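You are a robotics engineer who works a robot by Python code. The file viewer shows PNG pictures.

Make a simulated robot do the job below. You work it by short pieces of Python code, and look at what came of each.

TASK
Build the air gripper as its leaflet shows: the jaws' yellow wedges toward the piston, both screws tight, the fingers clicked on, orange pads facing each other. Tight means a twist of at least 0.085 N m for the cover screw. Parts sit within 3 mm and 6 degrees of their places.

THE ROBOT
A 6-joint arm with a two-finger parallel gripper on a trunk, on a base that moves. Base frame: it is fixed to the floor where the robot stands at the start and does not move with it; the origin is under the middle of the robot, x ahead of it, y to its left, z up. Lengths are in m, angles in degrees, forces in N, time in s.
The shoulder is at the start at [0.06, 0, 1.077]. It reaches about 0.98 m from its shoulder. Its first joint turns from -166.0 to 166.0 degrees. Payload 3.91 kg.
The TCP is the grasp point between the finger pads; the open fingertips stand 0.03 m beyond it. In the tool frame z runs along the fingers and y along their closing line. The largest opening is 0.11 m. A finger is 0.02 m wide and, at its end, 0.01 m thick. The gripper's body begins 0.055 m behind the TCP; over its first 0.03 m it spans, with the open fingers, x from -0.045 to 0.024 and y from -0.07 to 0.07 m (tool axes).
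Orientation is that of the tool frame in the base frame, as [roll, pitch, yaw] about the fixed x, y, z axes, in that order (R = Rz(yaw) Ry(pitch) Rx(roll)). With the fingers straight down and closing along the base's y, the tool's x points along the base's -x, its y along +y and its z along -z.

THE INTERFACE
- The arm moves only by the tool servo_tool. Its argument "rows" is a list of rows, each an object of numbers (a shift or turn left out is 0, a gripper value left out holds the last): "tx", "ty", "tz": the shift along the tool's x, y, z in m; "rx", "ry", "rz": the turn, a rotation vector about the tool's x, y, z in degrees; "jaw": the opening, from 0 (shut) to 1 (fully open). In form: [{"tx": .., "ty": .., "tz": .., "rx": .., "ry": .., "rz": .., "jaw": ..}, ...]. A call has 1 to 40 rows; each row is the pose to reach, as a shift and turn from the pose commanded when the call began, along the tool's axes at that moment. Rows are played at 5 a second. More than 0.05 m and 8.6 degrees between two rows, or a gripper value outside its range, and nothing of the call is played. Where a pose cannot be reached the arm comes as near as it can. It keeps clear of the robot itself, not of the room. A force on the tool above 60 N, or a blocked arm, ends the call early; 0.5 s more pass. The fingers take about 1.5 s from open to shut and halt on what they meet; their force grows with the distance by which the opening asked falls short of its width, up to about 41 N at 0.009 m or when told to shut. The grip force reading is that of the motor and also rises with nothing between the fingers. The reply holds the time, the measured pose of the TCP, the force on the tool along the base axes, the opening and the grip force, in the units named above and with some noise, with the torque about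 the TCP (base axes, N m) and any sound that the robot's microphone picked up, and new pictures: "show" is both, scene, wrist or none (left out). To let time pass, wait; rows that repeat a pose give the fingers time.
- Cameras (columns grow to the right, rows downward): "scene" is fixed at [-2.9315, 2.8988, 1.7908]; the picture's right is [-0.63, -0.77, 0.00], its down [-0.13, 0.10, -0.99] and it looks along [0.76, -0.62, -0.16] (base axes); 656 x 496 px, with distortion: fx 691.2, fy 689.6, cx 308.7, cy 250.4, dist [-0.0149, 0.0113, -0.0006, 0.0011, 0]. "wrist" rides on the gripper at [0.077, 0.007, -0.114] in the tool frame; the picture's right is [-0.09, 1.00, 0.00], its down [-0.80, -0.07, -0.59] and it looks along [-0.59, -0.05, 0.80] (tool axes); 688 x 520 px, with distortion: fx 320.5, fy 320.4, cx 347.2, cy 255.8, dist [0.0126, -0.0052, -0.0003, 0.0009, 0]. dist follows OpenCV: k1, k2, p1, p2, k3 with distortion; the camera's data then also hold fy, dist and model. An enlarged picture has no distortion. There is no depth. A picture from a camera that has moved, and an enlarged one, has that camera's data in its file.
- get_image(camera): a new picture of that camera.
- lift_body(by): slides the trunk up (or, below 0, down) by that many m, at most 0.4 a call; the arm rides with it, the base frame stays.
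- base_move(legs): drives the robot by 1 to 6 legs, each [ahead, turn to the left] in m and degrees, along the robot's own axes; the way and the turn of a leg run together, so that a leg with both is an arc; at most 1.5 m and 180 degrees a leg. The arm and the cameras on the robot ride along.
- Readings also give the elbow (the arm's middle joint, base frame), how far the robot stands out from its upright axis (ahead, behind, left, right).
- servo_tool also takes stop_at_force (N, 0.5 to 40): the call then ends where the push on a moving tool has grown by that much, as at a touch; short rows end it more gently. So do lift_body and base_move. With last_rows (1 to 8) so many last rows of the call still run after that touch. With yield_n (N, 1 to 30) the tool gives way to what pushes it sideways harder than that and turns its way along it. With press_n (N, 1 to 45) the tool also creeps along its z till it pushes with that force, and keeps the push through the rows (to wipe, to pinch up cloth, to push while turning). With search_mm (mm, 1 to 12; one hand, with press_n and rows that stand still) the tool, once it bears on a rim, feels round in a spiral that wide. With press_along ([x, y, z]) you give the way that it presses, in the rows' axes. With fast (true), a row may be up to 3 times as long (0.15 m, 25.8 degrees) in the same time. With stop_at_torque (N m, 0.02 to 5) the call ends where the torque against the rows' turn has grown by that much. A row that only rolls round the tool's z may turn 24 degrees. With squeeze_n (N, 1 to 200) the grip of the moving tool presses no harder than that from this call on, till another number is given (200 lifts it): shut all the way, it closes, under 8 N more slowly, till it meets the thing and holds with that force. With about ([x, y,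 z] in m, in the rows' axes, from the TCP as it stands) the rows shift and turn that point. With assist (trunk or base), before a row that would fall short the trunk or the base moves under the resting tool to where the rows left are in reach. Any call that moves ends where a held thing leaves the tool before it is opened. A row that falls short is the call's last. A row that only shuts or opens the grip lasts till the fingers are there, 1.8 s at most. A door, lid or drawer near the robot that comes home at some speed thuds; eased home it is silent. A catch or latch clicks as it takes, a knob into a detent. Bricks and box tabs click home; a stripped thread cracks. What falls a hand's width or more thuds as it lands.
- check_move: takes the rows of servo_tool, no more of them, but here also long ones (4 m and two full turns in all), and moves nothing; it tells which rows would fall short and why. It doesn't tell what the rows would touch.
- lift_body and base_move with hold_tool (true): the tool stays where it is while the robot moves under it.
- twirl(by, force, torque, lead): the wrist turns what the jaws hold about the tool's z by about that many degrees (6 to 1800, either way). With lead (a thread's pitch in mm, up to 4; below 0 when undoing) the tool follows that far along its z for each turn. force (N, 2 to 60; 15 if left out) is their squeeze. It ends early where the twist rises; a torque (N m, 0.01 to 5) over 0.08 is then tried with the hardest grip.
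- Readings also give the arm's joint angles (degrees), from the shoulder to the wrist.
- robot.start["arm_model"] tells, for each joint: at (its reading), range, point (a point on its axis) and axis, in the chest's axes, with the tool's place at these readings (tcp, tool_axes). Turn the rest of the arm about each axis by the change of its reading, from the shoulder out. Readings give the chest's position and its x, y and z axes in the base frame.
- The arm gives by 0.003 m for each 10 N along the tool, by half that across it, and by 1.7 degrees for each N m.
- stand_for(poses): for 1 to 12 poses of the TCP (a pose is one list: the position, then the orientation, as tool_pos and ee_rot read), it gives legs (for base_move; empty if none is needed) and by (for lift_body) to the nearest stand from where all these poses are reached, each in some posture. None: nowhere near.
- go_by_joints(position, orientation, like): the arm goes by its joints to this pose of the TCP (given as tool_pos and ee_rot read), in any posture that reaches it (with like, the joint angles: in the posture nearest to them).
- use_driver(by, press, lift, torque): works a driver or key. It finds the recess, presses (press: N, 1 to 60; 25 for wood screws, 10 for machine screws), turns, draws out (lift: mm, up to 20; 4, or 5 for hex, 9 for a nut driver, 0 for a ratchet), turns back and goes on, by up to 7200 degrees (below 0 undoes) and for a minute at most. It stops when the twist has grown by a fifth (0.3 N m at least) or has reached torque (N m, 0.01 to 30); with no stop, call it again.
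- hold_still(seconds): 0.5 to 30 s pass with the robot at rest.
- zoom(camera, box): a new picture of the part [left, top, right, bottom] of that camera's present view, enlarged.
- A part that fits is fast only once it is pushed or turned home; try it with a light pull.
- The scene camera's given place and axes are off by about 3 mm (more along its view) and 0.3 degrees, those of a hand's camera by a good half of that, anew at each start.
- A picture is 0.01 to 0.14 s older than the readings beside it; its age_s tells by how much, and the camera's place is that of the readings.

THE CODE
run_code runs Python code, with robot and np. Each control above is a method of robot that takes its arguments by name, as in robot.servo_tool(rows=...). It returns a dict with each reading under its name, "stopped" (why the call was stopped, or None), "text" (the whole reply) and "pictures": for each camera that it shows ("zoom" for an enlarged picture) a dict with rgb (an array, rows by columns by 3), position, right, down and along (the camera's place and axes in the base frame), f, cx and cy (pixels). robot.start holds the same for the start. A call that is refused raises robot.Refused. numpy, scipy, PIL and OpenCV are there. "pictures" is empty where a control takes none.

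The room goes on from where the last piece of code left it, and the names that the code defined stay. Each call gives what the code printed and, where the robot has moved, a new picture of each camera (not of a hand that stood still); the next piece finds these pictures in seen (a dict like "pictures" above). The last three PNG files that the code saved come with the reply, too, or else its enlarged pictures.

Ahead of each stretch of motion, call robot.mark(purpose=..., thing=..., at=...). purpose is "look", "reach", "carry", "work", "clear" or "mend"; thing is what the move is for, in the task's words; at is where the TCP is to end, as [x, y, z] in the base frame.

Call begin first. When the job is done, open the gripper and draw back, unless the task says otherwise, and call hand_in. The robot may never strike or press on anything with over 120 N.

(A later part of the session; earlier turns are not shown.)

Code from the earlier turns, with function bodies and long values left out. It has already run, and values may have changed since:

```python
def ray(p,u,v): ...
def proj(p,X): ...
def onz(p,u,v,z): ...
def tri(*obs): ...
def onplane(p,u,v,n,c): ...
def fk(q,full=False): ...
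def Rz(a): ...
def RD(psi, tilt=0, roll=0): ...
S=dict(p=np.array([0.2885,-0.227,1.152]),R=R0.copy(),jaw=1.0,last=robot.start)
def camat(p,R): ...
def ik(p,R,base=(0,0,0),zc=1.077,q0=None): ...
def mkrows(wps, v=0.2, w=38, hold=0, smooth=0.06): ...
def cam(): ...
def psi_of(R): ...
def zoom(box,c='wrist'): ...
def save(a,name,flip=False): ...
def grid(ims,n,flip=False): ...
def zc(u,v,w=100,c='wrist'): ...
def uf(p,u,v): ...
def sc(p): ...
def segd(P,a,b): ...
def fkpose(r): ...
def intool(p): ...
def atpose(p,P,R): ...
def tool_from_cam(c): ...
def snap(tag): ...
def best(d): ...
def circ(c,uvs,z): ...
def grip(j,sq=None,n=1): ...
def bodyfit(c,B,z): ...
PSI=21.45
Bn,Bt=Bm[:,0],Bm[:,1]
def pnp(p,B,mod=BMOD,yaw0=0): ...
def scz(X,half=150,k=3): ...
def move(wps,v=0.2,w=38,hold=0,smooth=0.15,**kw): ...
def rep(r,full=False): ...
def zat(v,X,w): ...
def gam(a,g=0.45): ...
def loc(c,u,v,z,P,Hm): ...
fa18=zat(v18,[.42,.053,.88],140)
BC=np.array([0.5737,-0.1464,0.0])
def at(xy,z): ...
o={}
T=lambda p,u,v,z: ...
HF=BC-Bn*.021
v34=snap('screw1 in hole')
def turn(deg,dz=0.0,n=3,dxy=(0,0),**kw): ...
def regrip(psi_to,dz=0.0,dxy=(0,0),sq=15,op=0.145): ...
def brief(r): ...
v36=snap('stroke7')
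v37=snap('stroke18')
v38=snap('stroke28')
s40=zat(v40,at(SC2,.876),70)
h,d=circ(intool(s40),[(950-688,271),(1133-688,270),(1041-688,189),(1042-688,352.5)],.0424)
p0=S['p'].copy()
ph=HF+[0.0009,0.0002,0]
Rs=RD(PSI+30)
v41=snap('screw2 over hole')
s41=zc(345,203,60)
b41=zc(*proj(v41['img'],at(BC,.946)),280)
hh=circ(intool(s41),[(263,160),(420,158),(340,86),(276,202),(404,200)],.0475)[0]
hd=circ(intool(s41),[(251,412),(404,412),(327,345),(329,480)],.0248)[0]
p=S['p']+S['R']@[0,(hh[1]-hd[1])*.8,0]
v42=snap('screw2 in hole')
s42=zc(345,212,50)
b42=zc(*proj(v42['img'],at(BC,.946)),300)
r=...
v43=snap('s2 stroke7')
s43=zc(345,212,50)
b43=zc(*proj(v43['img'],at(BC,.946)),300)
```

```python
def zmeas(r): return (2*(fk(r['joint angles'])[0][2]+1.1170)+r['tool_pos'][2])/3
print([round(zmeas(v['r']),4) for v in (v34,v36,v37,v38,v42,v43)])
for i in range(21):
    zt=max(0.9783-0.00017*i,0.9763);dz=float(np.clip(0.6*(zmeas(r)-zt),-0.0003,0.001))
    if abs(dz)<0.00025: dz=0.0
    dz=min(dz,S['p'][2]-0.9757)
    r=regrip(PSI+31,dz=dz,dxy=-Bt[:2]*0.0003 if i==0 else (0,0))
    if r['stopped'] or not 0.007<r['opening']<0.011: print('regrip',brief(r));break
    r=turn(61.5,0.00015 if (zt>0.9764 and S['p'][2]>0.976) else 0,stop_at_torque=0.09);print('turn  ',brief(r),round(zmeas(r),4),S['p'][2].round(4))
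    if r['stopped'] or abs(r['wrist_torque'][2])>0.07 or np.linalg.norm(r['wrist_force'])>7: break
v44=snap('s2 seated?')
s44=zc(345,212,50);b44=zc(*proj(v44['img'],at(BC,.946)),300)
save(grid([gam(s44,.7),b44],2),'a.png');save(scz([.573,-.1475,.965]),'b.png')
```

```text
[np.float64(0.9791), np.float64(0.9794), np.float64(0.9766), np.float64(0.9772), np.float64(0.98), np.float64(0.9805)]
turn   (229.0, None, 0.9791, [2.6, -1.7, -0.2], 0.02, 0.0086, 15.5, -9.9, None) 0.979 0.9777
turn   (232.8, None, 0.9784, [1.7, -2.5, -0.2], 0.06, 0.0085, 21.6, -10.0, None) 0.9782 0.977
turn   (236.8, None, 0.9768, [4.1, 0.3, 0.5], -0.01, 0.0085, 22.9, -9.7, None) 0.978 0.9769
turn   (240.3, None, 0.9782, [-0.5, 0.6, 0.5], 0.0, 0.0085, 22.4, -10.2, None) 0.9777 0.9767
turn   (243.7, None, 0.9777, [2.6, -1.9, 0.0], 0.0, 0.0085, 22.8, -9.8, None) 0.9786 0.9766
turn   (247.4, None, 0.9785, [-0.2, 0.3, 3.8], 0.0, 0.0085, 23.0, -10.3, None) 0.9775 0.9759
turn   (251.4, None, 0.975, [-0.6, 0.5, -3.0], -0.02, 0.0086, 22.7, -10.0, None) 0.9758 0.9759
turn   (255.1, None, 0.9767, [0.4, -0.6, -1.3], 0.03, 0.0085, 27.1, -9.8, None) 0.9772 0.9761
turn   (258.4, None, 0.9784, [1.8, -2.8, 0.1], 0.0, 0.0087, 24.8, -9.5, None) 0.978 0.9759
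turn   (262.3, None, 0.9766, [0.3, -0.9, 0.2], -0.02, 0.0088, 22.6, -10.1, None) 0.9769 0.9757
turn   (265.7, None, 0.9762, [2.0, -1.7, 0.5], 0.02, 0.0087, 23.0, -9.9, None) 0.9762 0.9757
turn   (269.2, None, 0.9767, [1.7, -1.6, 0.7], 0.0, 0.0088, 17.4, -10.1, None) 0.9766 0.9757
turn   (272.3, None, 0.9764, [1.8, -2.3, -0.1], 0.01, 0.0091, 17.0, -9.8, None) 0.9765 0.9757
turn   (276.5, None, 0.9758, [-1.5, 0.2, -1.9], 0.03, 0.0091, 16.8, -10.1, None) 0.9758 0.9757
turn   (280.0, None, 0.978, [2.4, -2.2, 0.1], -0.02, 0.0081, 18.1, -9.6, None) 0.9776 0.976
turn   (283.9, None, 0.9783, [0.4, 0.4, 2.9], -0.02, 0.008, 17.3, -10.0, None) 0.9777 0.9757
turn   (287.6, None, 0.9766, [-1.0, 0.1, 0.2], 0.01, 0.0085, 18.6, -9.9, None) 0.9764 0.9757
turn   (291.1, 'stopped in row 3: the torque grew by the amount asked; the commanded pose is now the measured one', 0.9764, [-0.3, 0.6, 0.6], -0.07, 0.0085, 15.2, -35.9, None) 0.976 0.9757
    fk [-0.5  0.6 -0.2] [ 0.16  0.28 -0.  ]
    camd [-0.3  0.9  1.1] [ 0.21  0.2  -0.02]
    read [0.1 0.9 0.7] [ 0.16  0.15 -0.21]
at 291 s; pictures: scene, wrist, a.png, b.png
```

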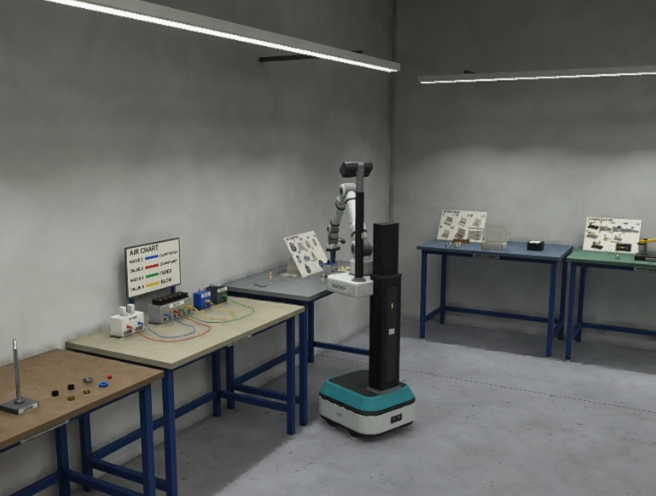

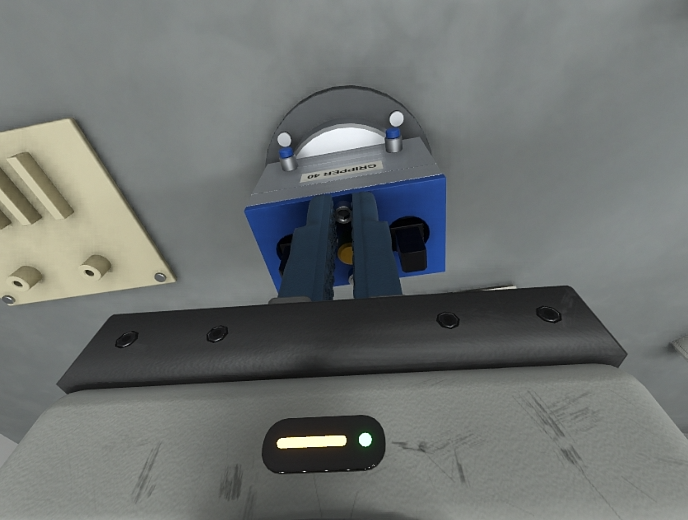

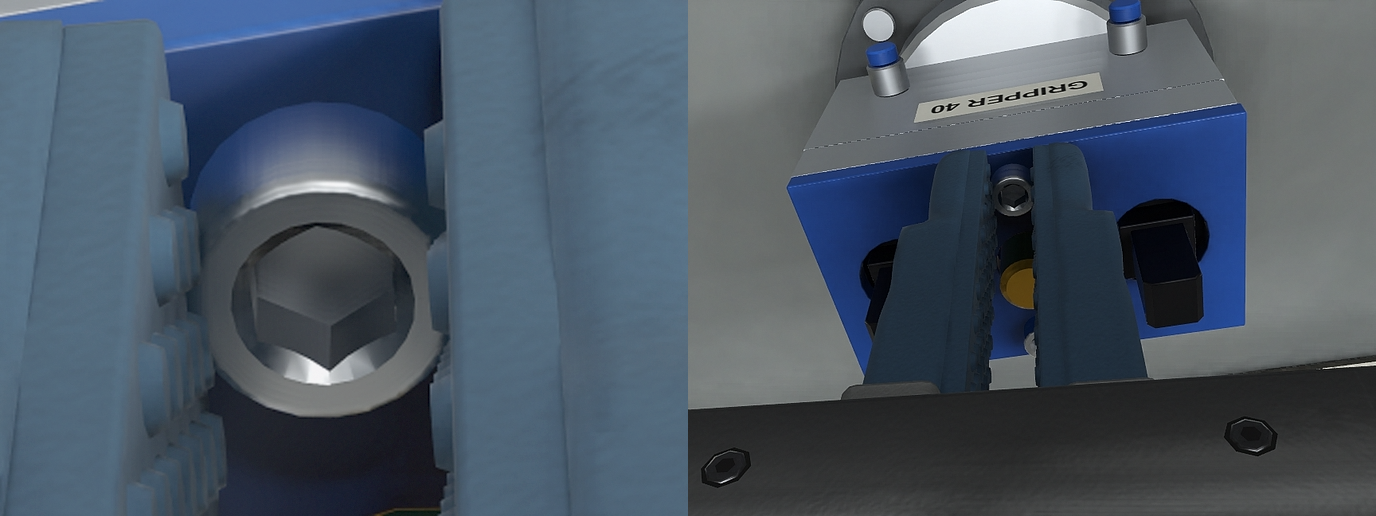

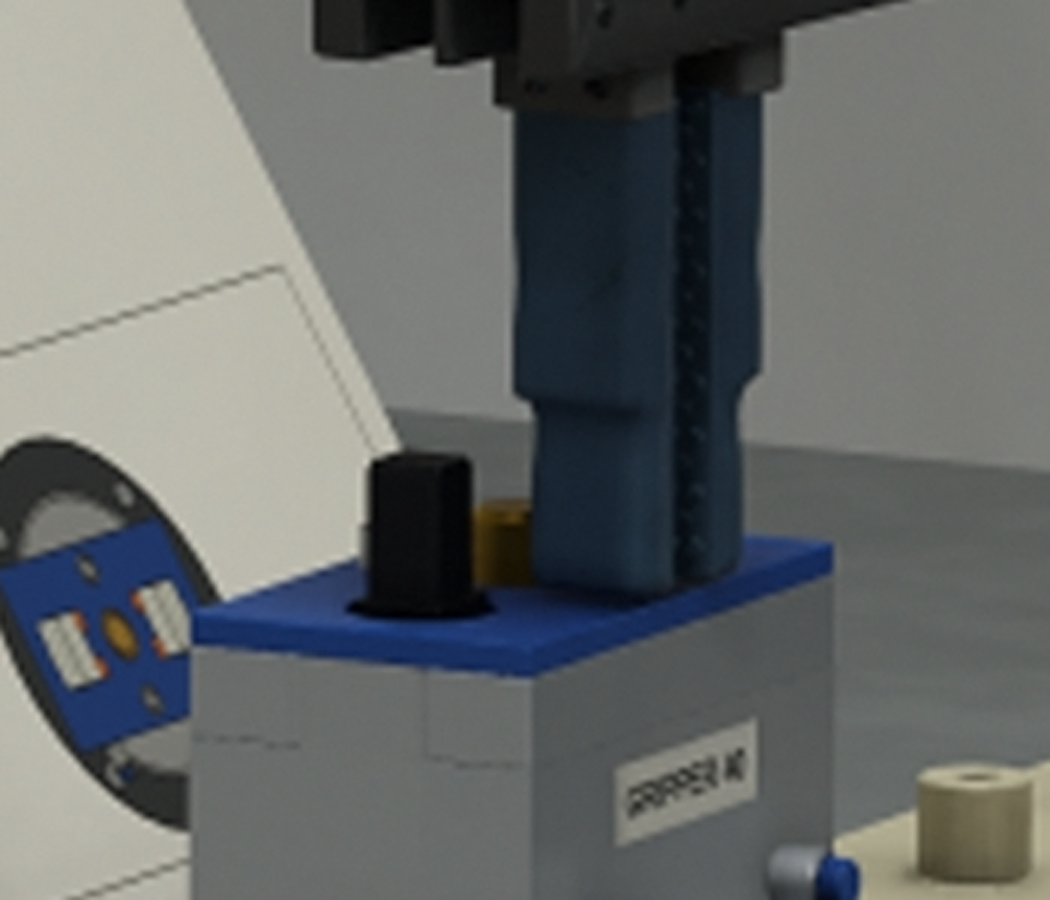

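```python
r=grip(0,200,2)
ims=[];tq=[]
for i in range(6):
    if psi_of(S['R'])-3<PSI-30: break
    r=turn(3,n=1);print(brief(r),{k:v for k,v in r.items() if k not in robot.start and not k.startswith('joints')})
    ims.append(gam(zc(345,212,50),.7)[150:450,170:480]);tq.append(r['wrist_torque'][2])
    if r['stopped'] or r['wrist_torque'][2]>=0.18 or (len(tq)>=3 and np.mean(tq[-3:])>0.13): break
save(grid(ims,4),'a.png')
```

```text
t 291.6 stopped None | pos [0.5548, -0.1531, 0.9764] F [-0.4, 0.0, 1.2] T [-0.02, 0.01, -0.03] open 0.0081 ff 40.6 q [19.2, 27.4, 0.0, 115.9, 0.1, 37.0, -35.8] cmd [ 0.5547 -0.154   0.9757]
   {'mean force': [-0.28, -0.07, 0.67]}
(292.1, None, 0.9764, [0.0, -0.4, 1.2], 0.11, 0.0081, 40.8, -33.4, None) {}
(292.8, None, 0.9758, [0.3, 0.2, 0.7], 0.06, 0.0081, 41.4, -30.2, None) {}
(293.2, None, 0.9758, [0.5, 2.0, 1.2], 0.1, 0.0081, 41.7, -27.5, None) {}
(293.7, None, 0.9758, [-0.4, 0.1, 1.0], 0.15, 0.0081, 41.0, -24.5, None) {}
(294.2, None, 0.9758, [-0.1, -0.1, 0.5], 0.11, 0.0087, 40.7, -21.5, None) {}
(294.9, None, 0.9758, [2.0, -1.6, 0.7], 0.11, 0.0088, 40.7, -18.3, None) {}
at 295 s; pictures: scene, wrist, a.png
```

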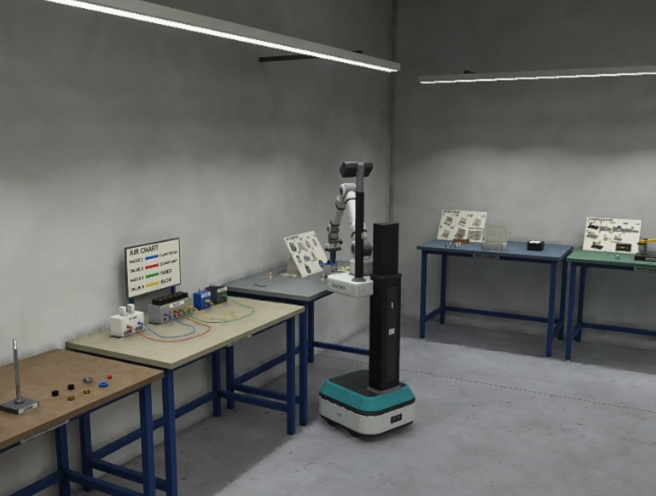

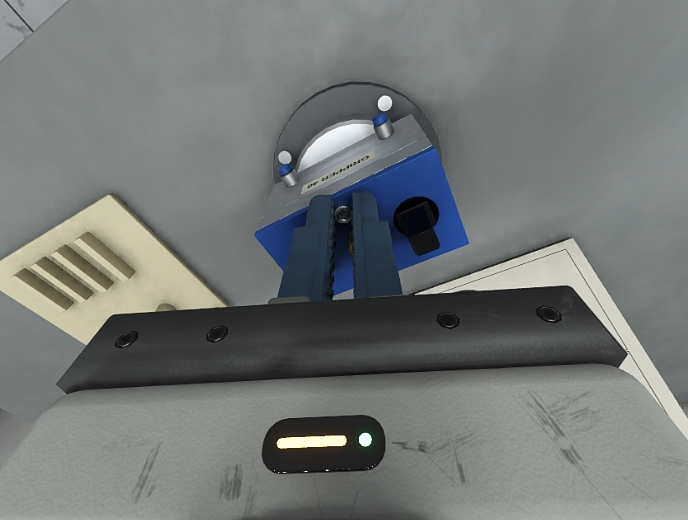

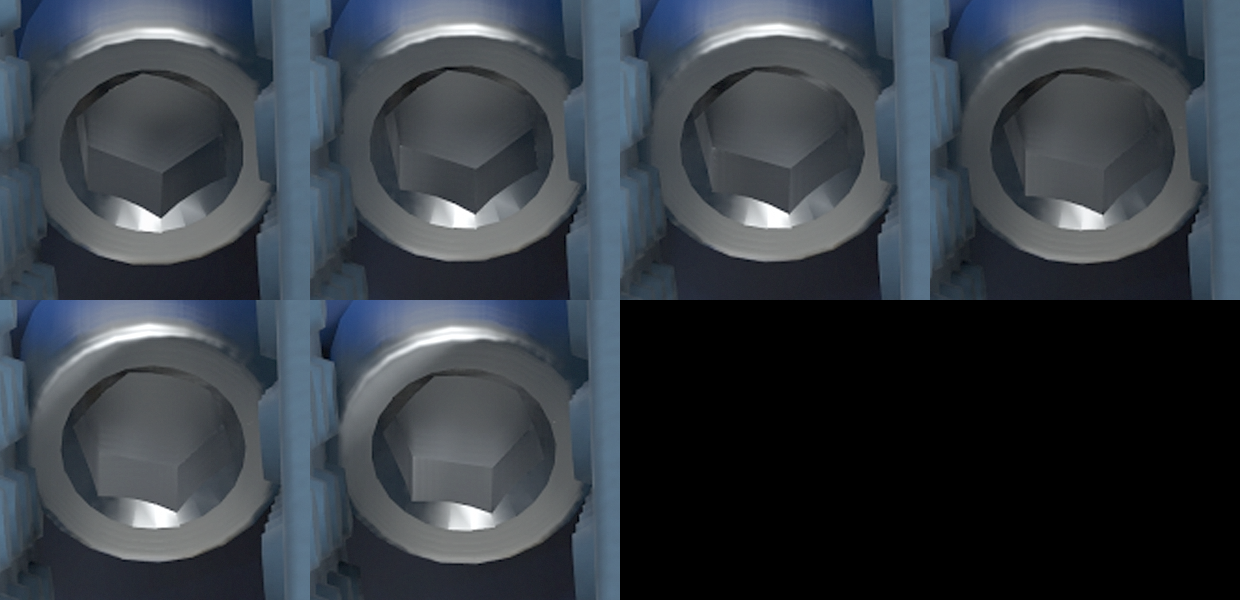

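```python
for i in range(4):
    r=robot.hold_still(seconds=0.5);S['last']=r;print(brief(r))
print(r['text'])
```

```text
(295.4, None, 0.9757, [2.1, -2.0, -0.5], 0.12, 0.0088, 41.1, -18.0, None)
(295.9, None, 0.9757, [3.3, -1.8, 0.5], 0.09, 0.0088, 41.0, -18.0, None)
(296.4, None, 0.9757, [1.5, -2.8, 0.0], 0.01, 0.0088, 40.9, -18.0, None)
(296.9, None, 0.9757, [1.4, -2.8, 1.0], 0.06, 0.0088, 40.9, -18.0, None)
time_s: 296.9
tool_pos: [0.5544, -0.1546, 0.9757]
ee_rot: [179.9, 0.0, 178.8]
wrist_force: [1.4, -2.8, 1.0]
mean force: [2.11, -2.18, 0.61]
wrist_torque: [-0.05, -0.05, 0.06]
opening: 0.0088
finger_force: 40.9
joint angles: [19.2, 27.2, 0.0, 116.1, 0.1, 36.7, -18.0]
elbow: [0.3175, -0.0672, 1.4542]
trunk travel left (down, up): [-0.542, 0.068]
robot x, y, heading: [0.0501, 0.0016, 0.3]
stands out: [0.559, 0.26, 0.263, 0.263]
chest position: [0.0524, 0.0002, 1.1168]
chest axes: [[1.0, -0.0003, -0.0003], [0.0003, 1.0, 0.0002], [0.0003, -0.0002, 1.0]]
at 297 s; pictures: scene, wrist
```

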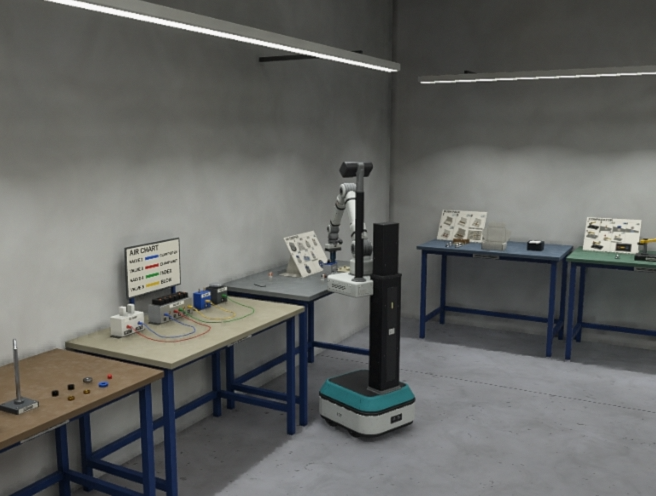

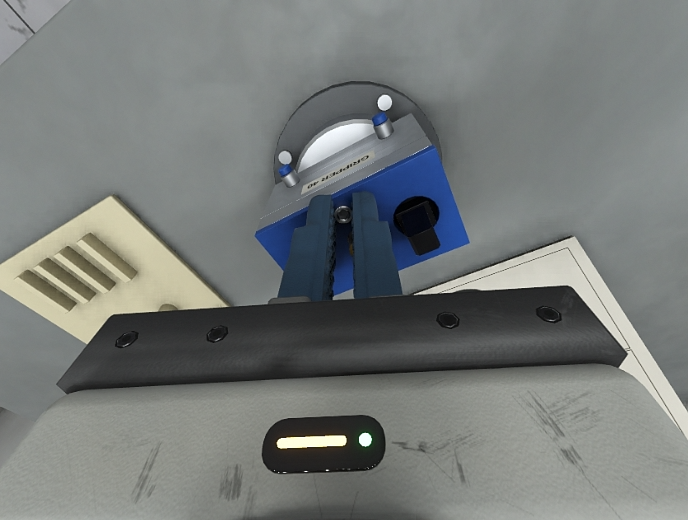

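```python
a,b,c=[onz(fa18,u,v,.85) for u,v in[(384,68),(532,85),(574,206)]]
FA=(a+c)/2;hA=np.degrees(np.arctan2(*(b-a)[1::-1]));hA2=np.degrees(np.arctan2(*(c-b)[1::-1]))+90
print(FA,np.linalg.norm(a-b),np.linalg.norm(c-b),hA,hA2)
hA=(hA+hA2)/2
assert 40<hA<60
print(ik(at(FA,.96),RD(hA),base=(.052,0,0),zc=1.117),ik(at(FA,.892),RD(hA),base=(.052,0,0),zc=1.117))
robot.mark(purpose='clear',thing='second screw',at=list(S['p']+[0,0,.04]))
r=grip(0.17,15)
s45=zc(345,210,60)
robot.mark(purpose='reach',thing='first finger',at=list(at(FA,0.892)))
p0=S['p'].copy()
r=move([(p0+[0,0,.033],S['R'],None,.08),(p0+[-.015,0.004,.045],RD(3),0.2),(at(FA,1.0),RD(hA),0.4),(at(FA,0.955),RD(hA),None,.1)],v=0.2,w=40,hold=1)
v46=snap('over fingerA')
f46=zat(v46,at(FA,.885),130)
save(grid([gam(s45,.7),f46],2),'a.png');save(grid([scz(at(FA,.895),120,3),scz([.573,-.1475,.955],120,3)],2),'b.png')
```

```text
[0.4201 0.0546 0.85  ] 0.020287788319474212 0.02101838921560233 48.710684294584816 49.03973695943241
(array([-10. ,  14.9,   0. , 143.1,  -0. ,  22. , -38.8]), 0.0) (array([-10. ,  27.1,   0. , 143.6,  -0. ,   9.3, -38.8]), 0.0)
t 297.4 stopped None | pos [0.5543, -0.1545, 0.9754] F [-0.2, -0.1, 0.5] T [0.02, 0.02, -0.01] open 0.0183 ff 0.1 q [19.2, 27.3, 0.0, 116.0, 0.1, 36.7, -18.0] cmd [ 0.5547 -0.154   0.9757]
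   {'mean force': [0.87, -0.94, 0.58]}
t 300.3 stopped None | pos [0.4195, 0.0547, 0.956] F [-0.2, 0.8, 0.1] T [0.03, 0.02, -0.01] open 0.0445 ff 0.0 q [-10.1, 15.5, 0.0, 143.3, 0.6, 21.3, -39.6] cmd [0.4201 0.0546 0.955 ]
    fk [-0.9  1.1  1. ] [0.2  0.14 0.25]
    camd [-0.9  0.4  1.9] [0.27 0.22 0.21]
    read [-0.6  0.1  1. ] [0.2  0.23 0.22]
at 300 s; pictures: scene, wrist, a.png, b.png
```

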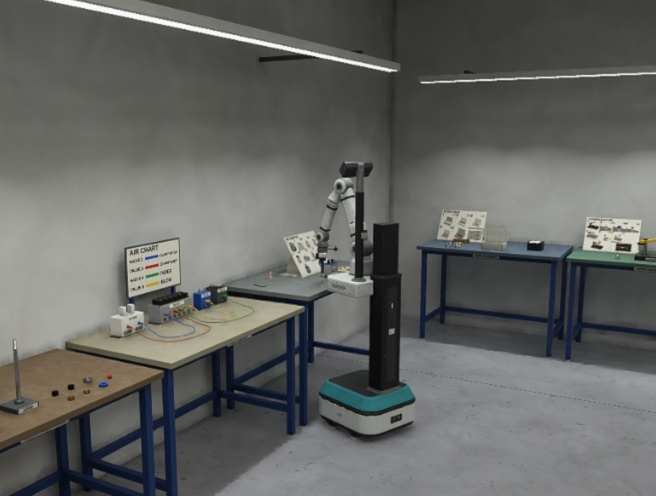

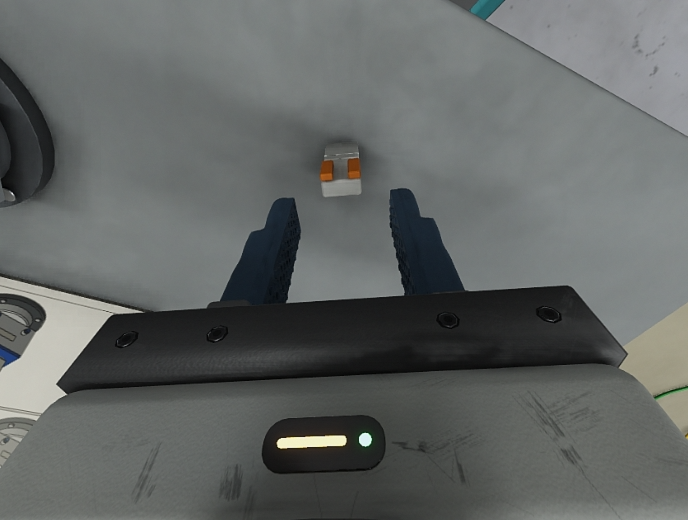

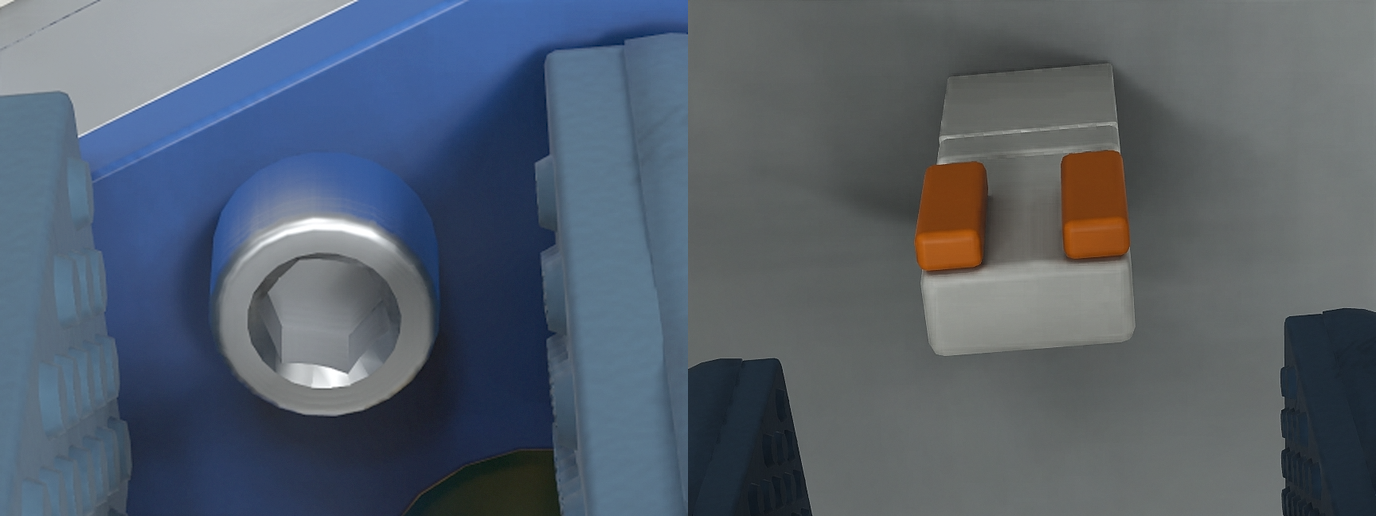

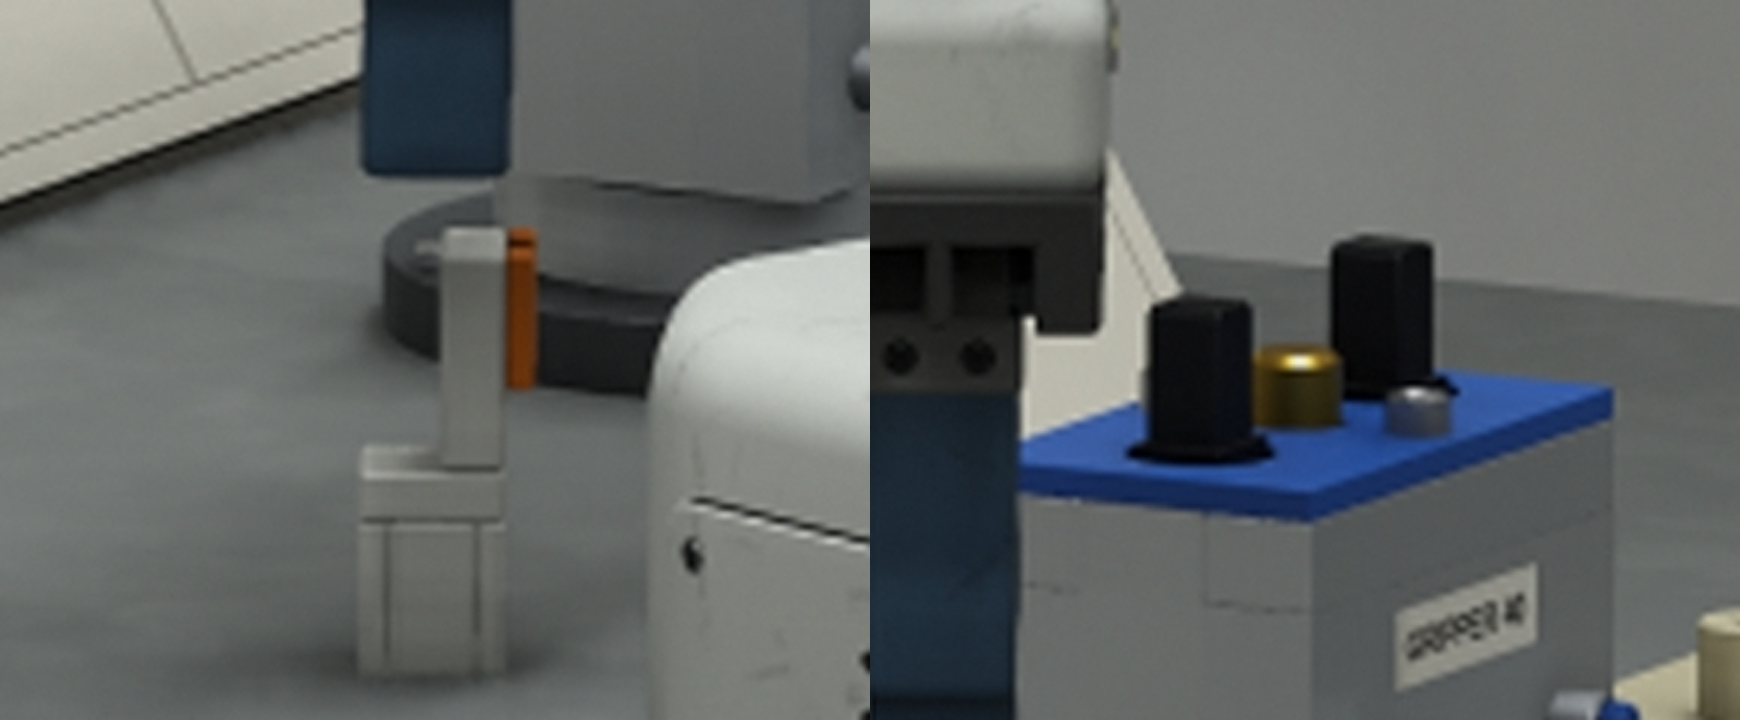

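```python
P,R=best(v46);Hm=Rz(psi_of(R))
for n,uvs,z in(('bottom',[(947,76),(1112,62)],.85),('seam',[(940,139),(1118,124)],.872),('top',[(920,277),(1132,258),(930,356),(1136,339)],.912)):
    o[n]=[loc(f46,u-688,v,z,P,Hm) for u,v in uvs];print(n,o[n])
oy=np.mean(o['seam'],0)[1];assert abs(oy)<3
p=S['p']+Hm@[0.0005,oy*.0008,0]
r=move([(at(p,0.925),S['R'],0.34),(at(p,0.891),S['R'],0.3)],v=0.07)
r=grip(0,200,2)
v47=snap('fingerA gripped')
f47=zc(345,215,170);save(f47,'a.png');save(scz(at(FA,.885)),'b.png')
```

```text
bottom [array([-10.51, -11.12]), array([-10.37,  10.  ])]
seam [array([-10.02, -10.92]), array([-9.9 , 10.03])]
top [array([-10.22, -10.76]), array([-10.3 ,  10.13]), array([ -1.69, -10.92]), array([-1.67,  9.99])]
t 302.1 stopped None | pos [0.419, 0.0554, 0.892] F [-0.4, -0.2, -0.3] T [0.01, 0.01, 0.0] open 0.0351 ff 0.1 q [-10.0, 27.1, 0.0, 143.6, 1.3, 9.6, -40.5] cmd [0.4207 0.0547 0.891 ]
t 303.1 stopped None | pos [0.4191, 0.0554, 0.8925] F [0.7, -0.2, 0.8] T [-0.04, -0.02, 0.01] open 0.0206 ff 40.7 q [-10.0, 27.0, 0.0, 143.6, 1.2, 9.7, -40.3] cmd [0.4207 0.0547 0.891 ]
   {'mean force': [-0.03, -0.13, 0.45]}
    fk [-1.4  0.4  1.3] [0.15 0.34 0.23]
    camd [-1.1  0.5  2.8] [0.15 0.32 0.3 ]
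    read [-1.6  0.7  1.5] [0.26 0.3  0.22]
at 303 s; pictures: scene, wrist, a.png, b.png
```

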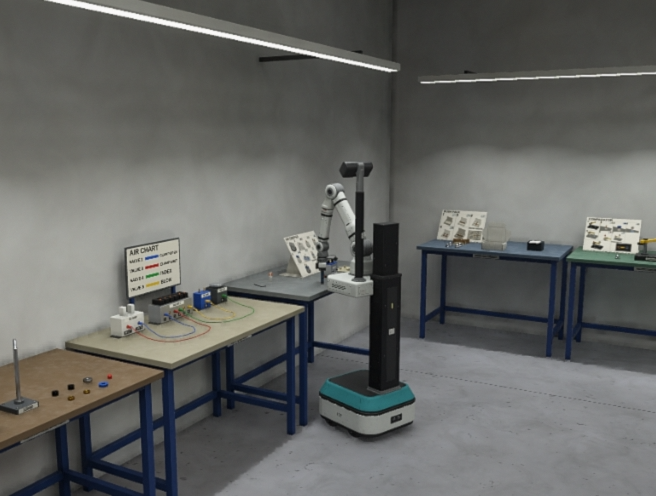

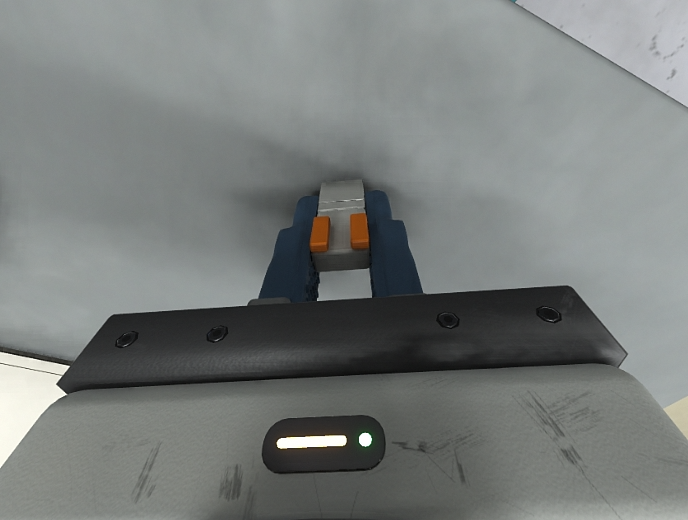

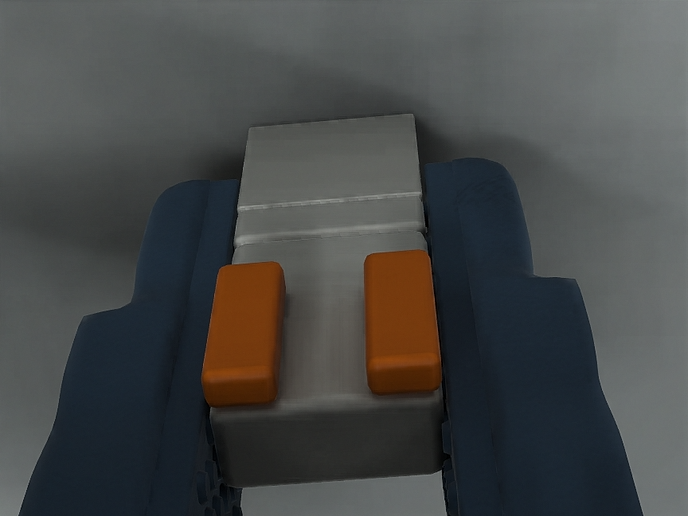

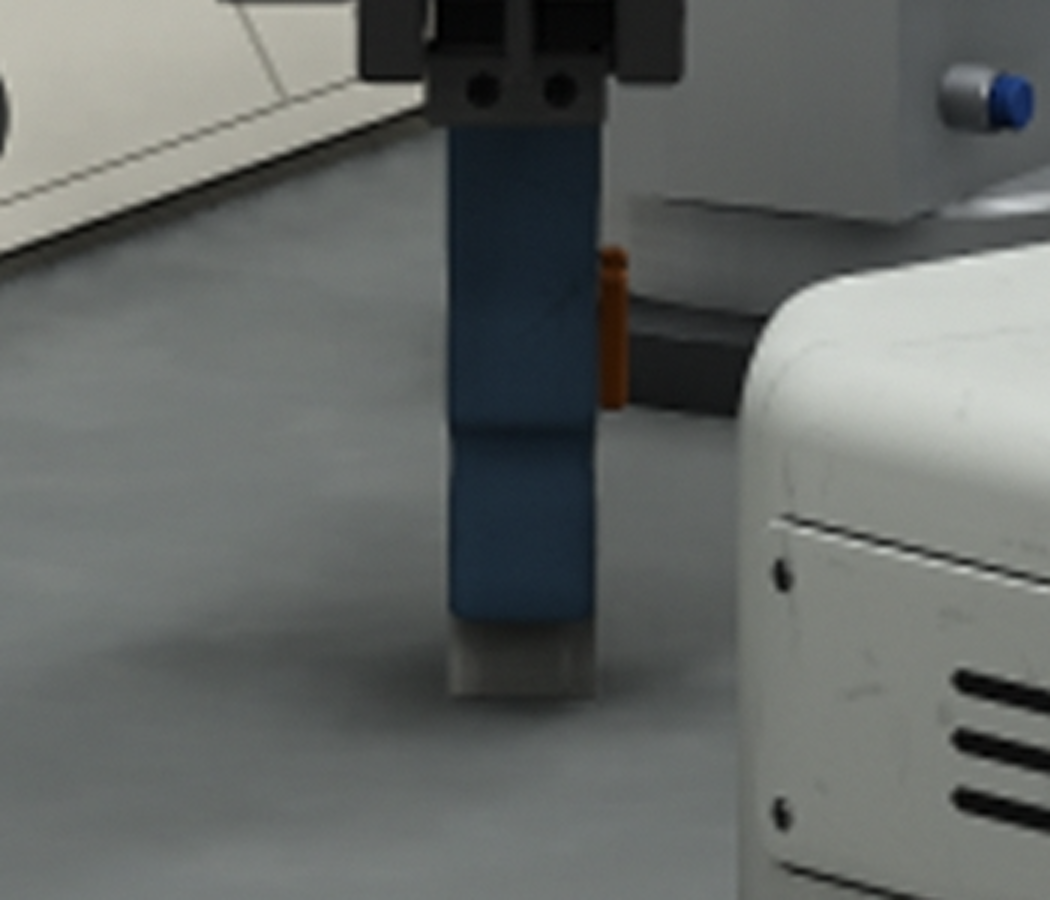

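```python
PL=BC+Bt*.0306+Bn*.0003
robot.mark(purpose='carry',thing='first finger',at=list(at(PL,0.991)))
p0=S['p'].copy();pl=PL+[0.0005,0.0004,0];Rf=RD(PSI+90)
r=move([(p0+[0,0,.02],S['R'],None,.08),(p0+[.02,-.015,.09],S['R']),(at(pl+[-.03,.035,0],1.04),RD(PSI+84)),(at(pl,1.036),Rf),(at(pl,1.0145),Rf,None,0.05)],v=0.18,hold=1)
v48=snap('fingerA over post')
b48=zc(*proj(v48['img'],at(BC,.946)),260);f48=zc(342,170,90)
save(grid([gam(f48,.6),b48],2),'a.png');save(scz([.573,-.1475,.965]),'b.png')
```

```text
t 306.9 stopped None | pos [0.5648, -0.1185, 1.0154] F [0.0, -0.9, -1.1] T [-0.01, -0.03, -0.04] open 0.0206 ff 41.2 q [14.6, 23.1, 0.0, 115.0, 0.1, 42.1, -126.2] cmd [ 0.5633 -0.1174  1.0145]
    fk [0.3 0.3 0.2] [0.12 0.2  0.06]
    camd [0.6 0.4 1.6] [-0.01  0.25  0.04]
    read [ 1.5 -1.1  0.9] [0.15 0.17 0.05]
at 307 s; pictures: scene, wrist, a.png, b.png
```

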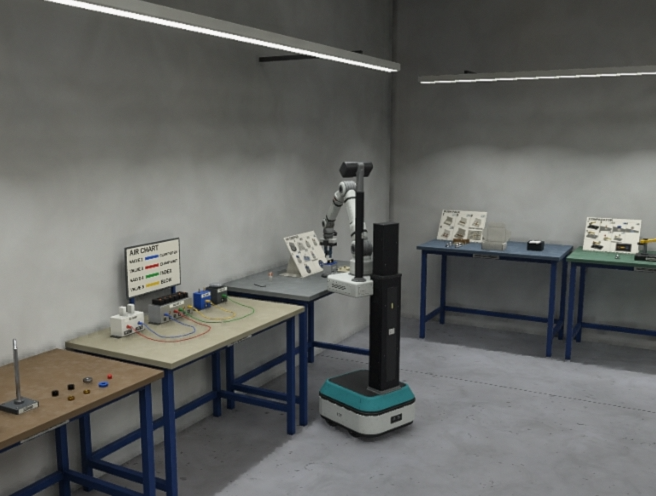

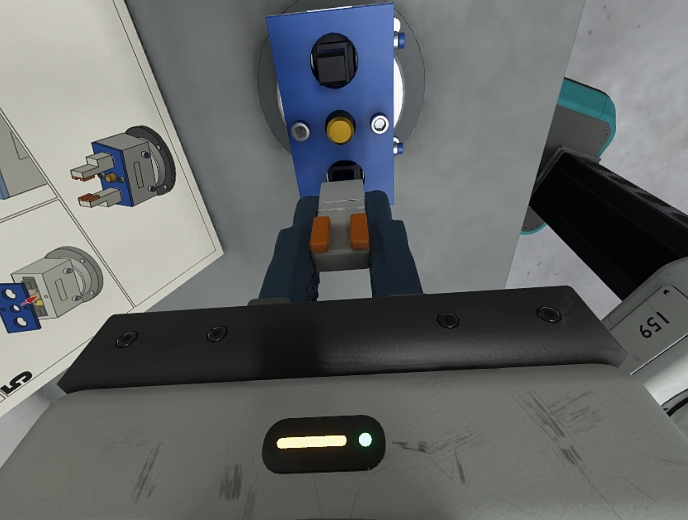

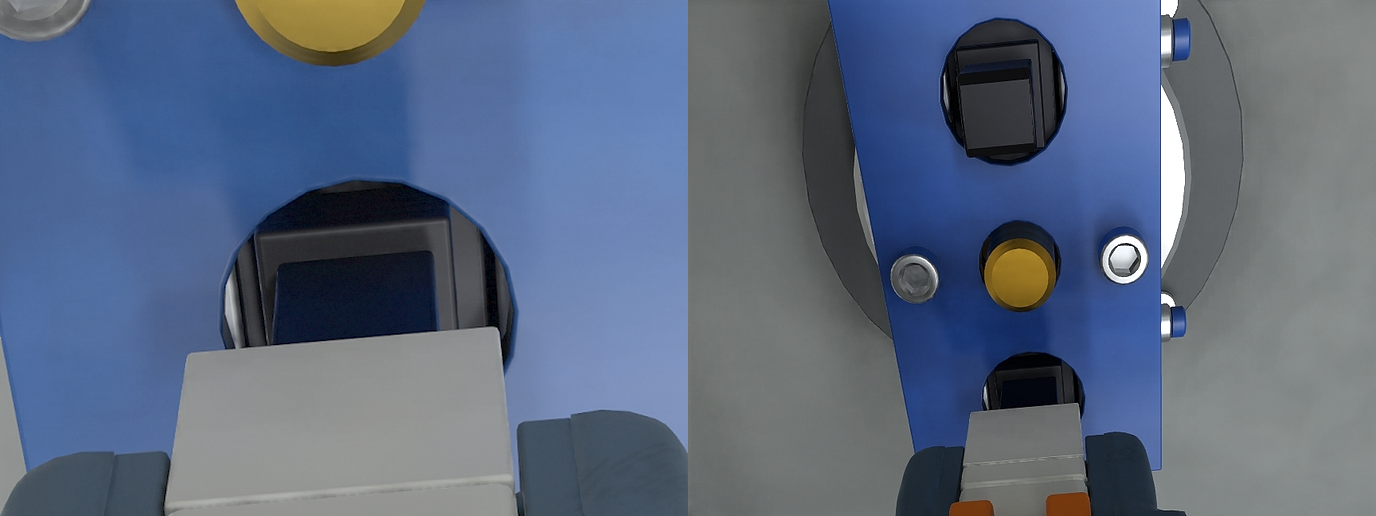

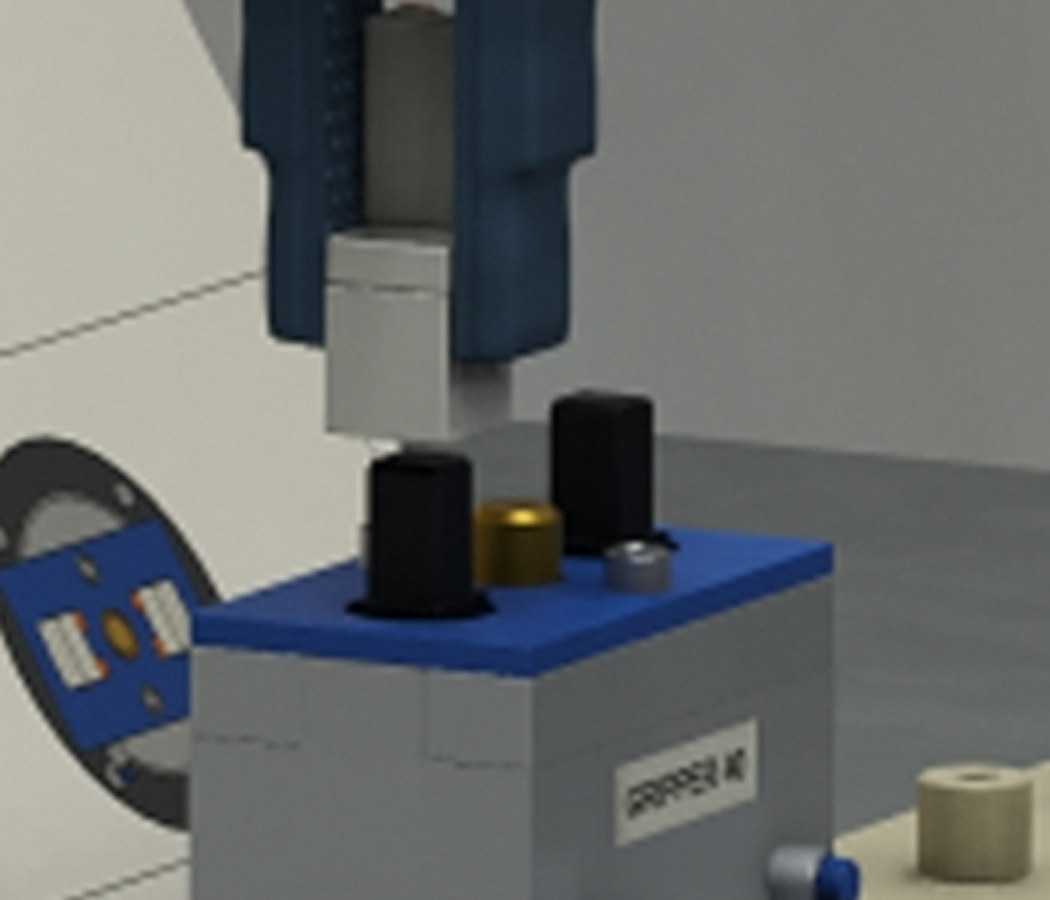

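```python
print('part bottom',T(f48,187,353,.0424),T(f48,499,326,.0424))
for z in(.0665,.0673,.068): print('post foot',T(f48,276,264,z),T(f48,435,250,z),'neck',T(f48,255,237,z),T(f48,450,219,z))
C48=dict(BR=(266,17.5),FR=(393.5,4),FL=(395.5,203.5))
zc48=zc(330,105,290);save(zc48,'a.png')
```

```text
part bottom [ 10.77 -10.51  42.4 ] [10.84 10.54 42.4 ]
post foot [ 7.01 -5.79 66.5 ] [ 7.04  6.34 66.5 ] neck [ 9.26 -7.13 66.5 ] [ 9.35  7.65 66.5 ]
post foot [ 6.69 -5.86 67.3 ] [ 6.73  6.33 67.3 ] neck [ 8.95 -7.2  67.3 ] [ 9.05  7.65 67.3 ]
post foot [ 6.42 -5.92 68.  ] [ 6.45  6.32 68.  ] neck [ 8.69 -7.26 68.  ] [ 8.78  7.64 68.  ]
at 307 s; pictures: a.png
```

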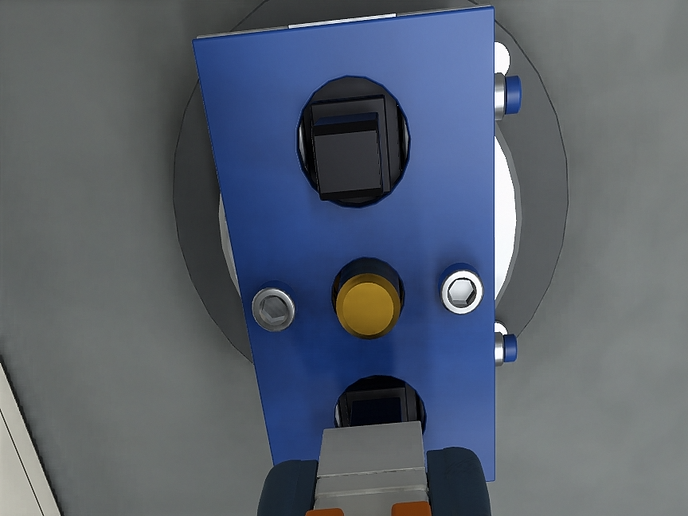

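```python
p=S['p']+S['R']@[0.0002,0.0001,0]
r=move([(p-[0,0,.003],S['R']),(p-[0,0,.026],S['R'])],v=0.014,stop_at_force=5)
print(r['text'])
v49=snap('fingerA on post')
f49=zc(342,180,110)
save(gam(f49,.6),'a.png');save(scz([.573,-.1475,.965]),'b.png')
```

```text
t 308.4 stopped stopped in row 5: the force on the tool changed by as much as was asked; the commanded pose now lies on the row's line, as far along as the tool got | pos [0.5637, -0.1172, 1.0099] F [0.2, -0.7, 1.2] T [-0.02, 0.0, 0.02] open 0.0206 ff 41.0 q [14.6, 23.6, 0.0, 115.1, 0.1, 41.5, -126.1] cmd [ 0.5633 -0.1176  1.0104]
time_s: 308.4
tool_pos: [0.5637, -0.1172, 1.0099]
ee_rot: [179.9, 0.1, -68.6]
wrist_force: [0.2, -0.7, 1.2]
wrist_torque: [-0.02, 0.0, 0.02]
opening: 0.0206
finger_force: 41.0
joint angles: [14.6, 23.6, 0.0, 115.1, 0.1, 41.5, -126.1]
elbow: [0.2995, -0.0502, 1.4677]
joints allow a turn about the tool's z of: [300.0, -40.0]
trunk travel left (down, up): [-0.542, 0.068]
robot x, y, heading: [0.0501, 0.0016, 0.3]
stands out: [0.573, 0.26, 0.263, 0.263]
chest position: [0.0522, 0.0004, 1.1168]
chest axes: [[1.0, -0.0003, -0.0001], [0.0003, 1.0, 0.0], [0.0001, 0.0, 1.0]]
stopped in row 5: the force on the tool changed by as much as was asked; the commanded pose now lies on the row's line, as far along as the tool got
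    fk [ 0.5  0.5 -0.1] [ 0.12  0.19 -0.04]
    camd [ 1.  -0.2  0.6] [ 0.08  0.2  -0.01]
    read [ 0.4  0.4 -0.5] [ 0.06  0.13 -0.05]
at 308 s; pictures: scene, wrist, a.png, b.png
```

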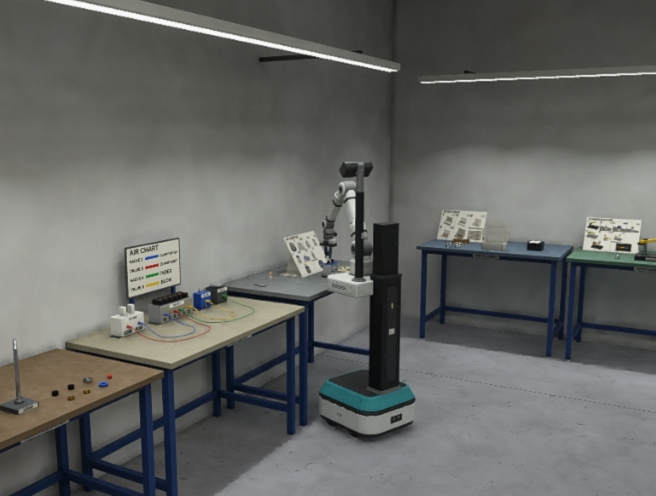

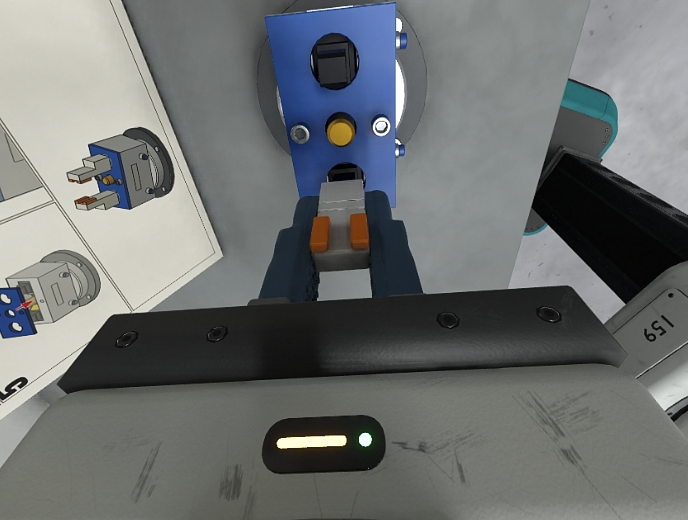

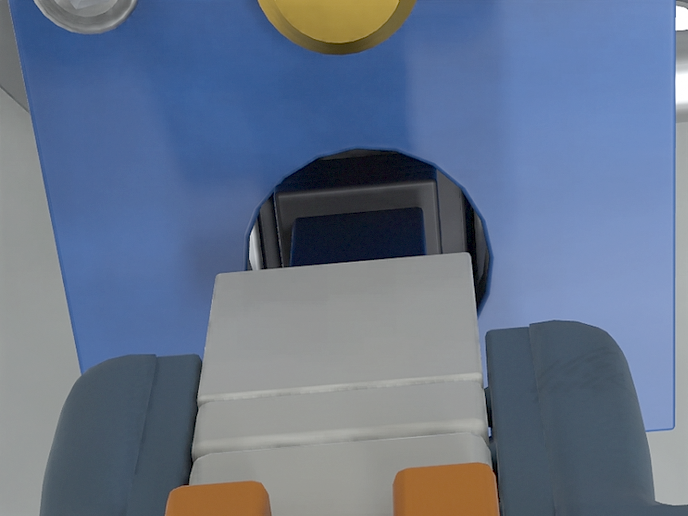

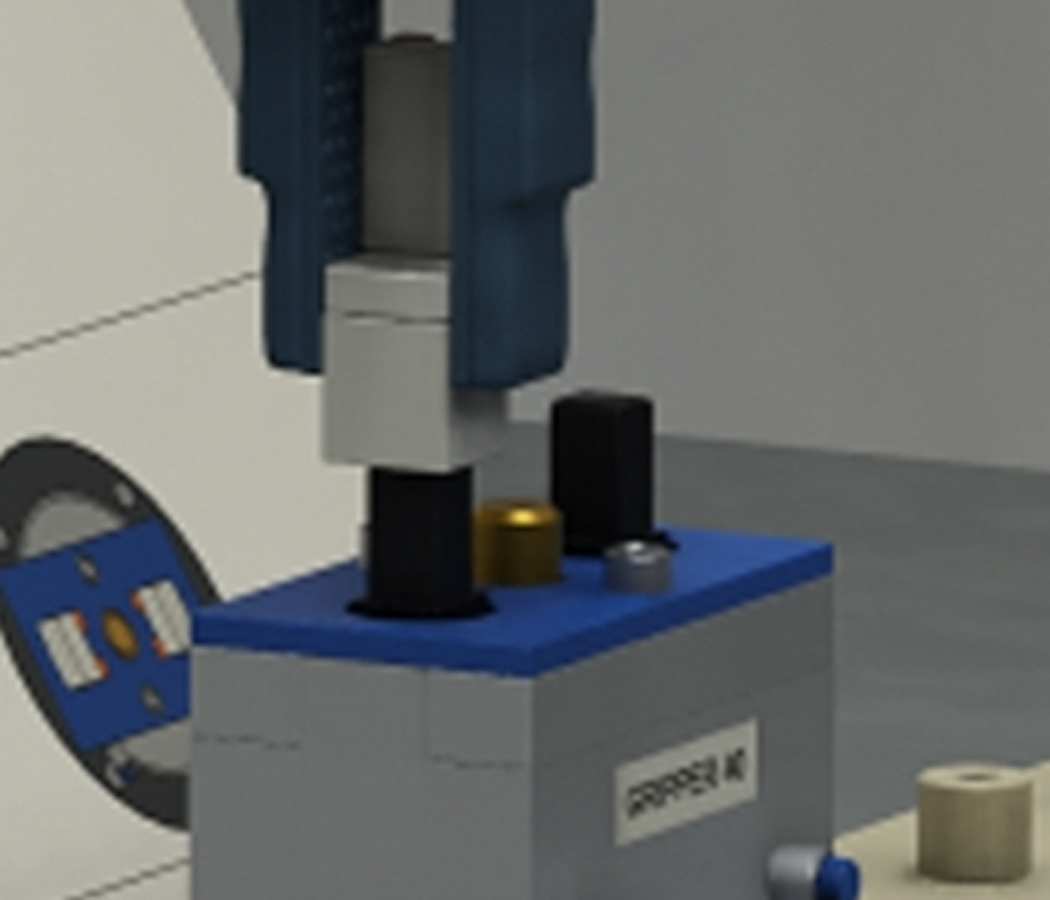

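```python
print('part bottom',T(f49,216,274,.0424),T(f49,470.5,252,.0424))
for z in(.0625,): print('post foot',T(f49,293,218,z),T(f49,424,206,z),'neck',T(f49,274,194,z),T(f49,437,180,z))
```

```text
part bottom [ 10.74 -10.48  42.4 ] [10.8  10.53 42.4 ]
post foot [ 6.92 -5.23 62.5 ] [ 7.   6.8 62.5] neck [ 9.33 -6.69 62.5 ] [ 9.34  8.15 62.5 ]
at 308 s; pictures: none, as the robot has not moved
```

```python
p=S['p']+S['R']@[0.0004,0.0007,0]
r=move([(p+[0,0,.0005],S['R'],None,.003),(p-[0,0,.002],S['R'],None,.007),(p-[0,0,.022],S['R'])],v=0.014,stop_at_force=5)
v50=snap('fingerA on post 2')
f50=zc(342,180,110)
save(gam(f50,.6),'a.png');save(scz([.573,-.1475,.965]),'b.png')
```

```text
t 310.1 stopped stopped in row 6: the force on the tool changed by as much as was asked; the commanded pose now lies on the row's line, as far along as the tool got | pos [0.5632, -0.1194, 1.0099] F [0.2, 0.2, -0.2] T [0.02, -0.03, -0.05] open 0.0206 ff 40.8 q [14.7, 23.5, 0.0, 115.4, 0.1, 41.3, -126.2] cmd [ 0.5628 -0.1182  1.0099]
    fk [-0.6  0.7 -0.4] [ 0.12  0.19 -0.04]
    camd [-0.9  0.1  0.5] [0.04 0.2  0.02]
    read [ 0.4 -1.2 -0. ] [ 0.06  0.13 -0.05]
at 310 s; pictures: scene, wrist, a.png, b.png
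```

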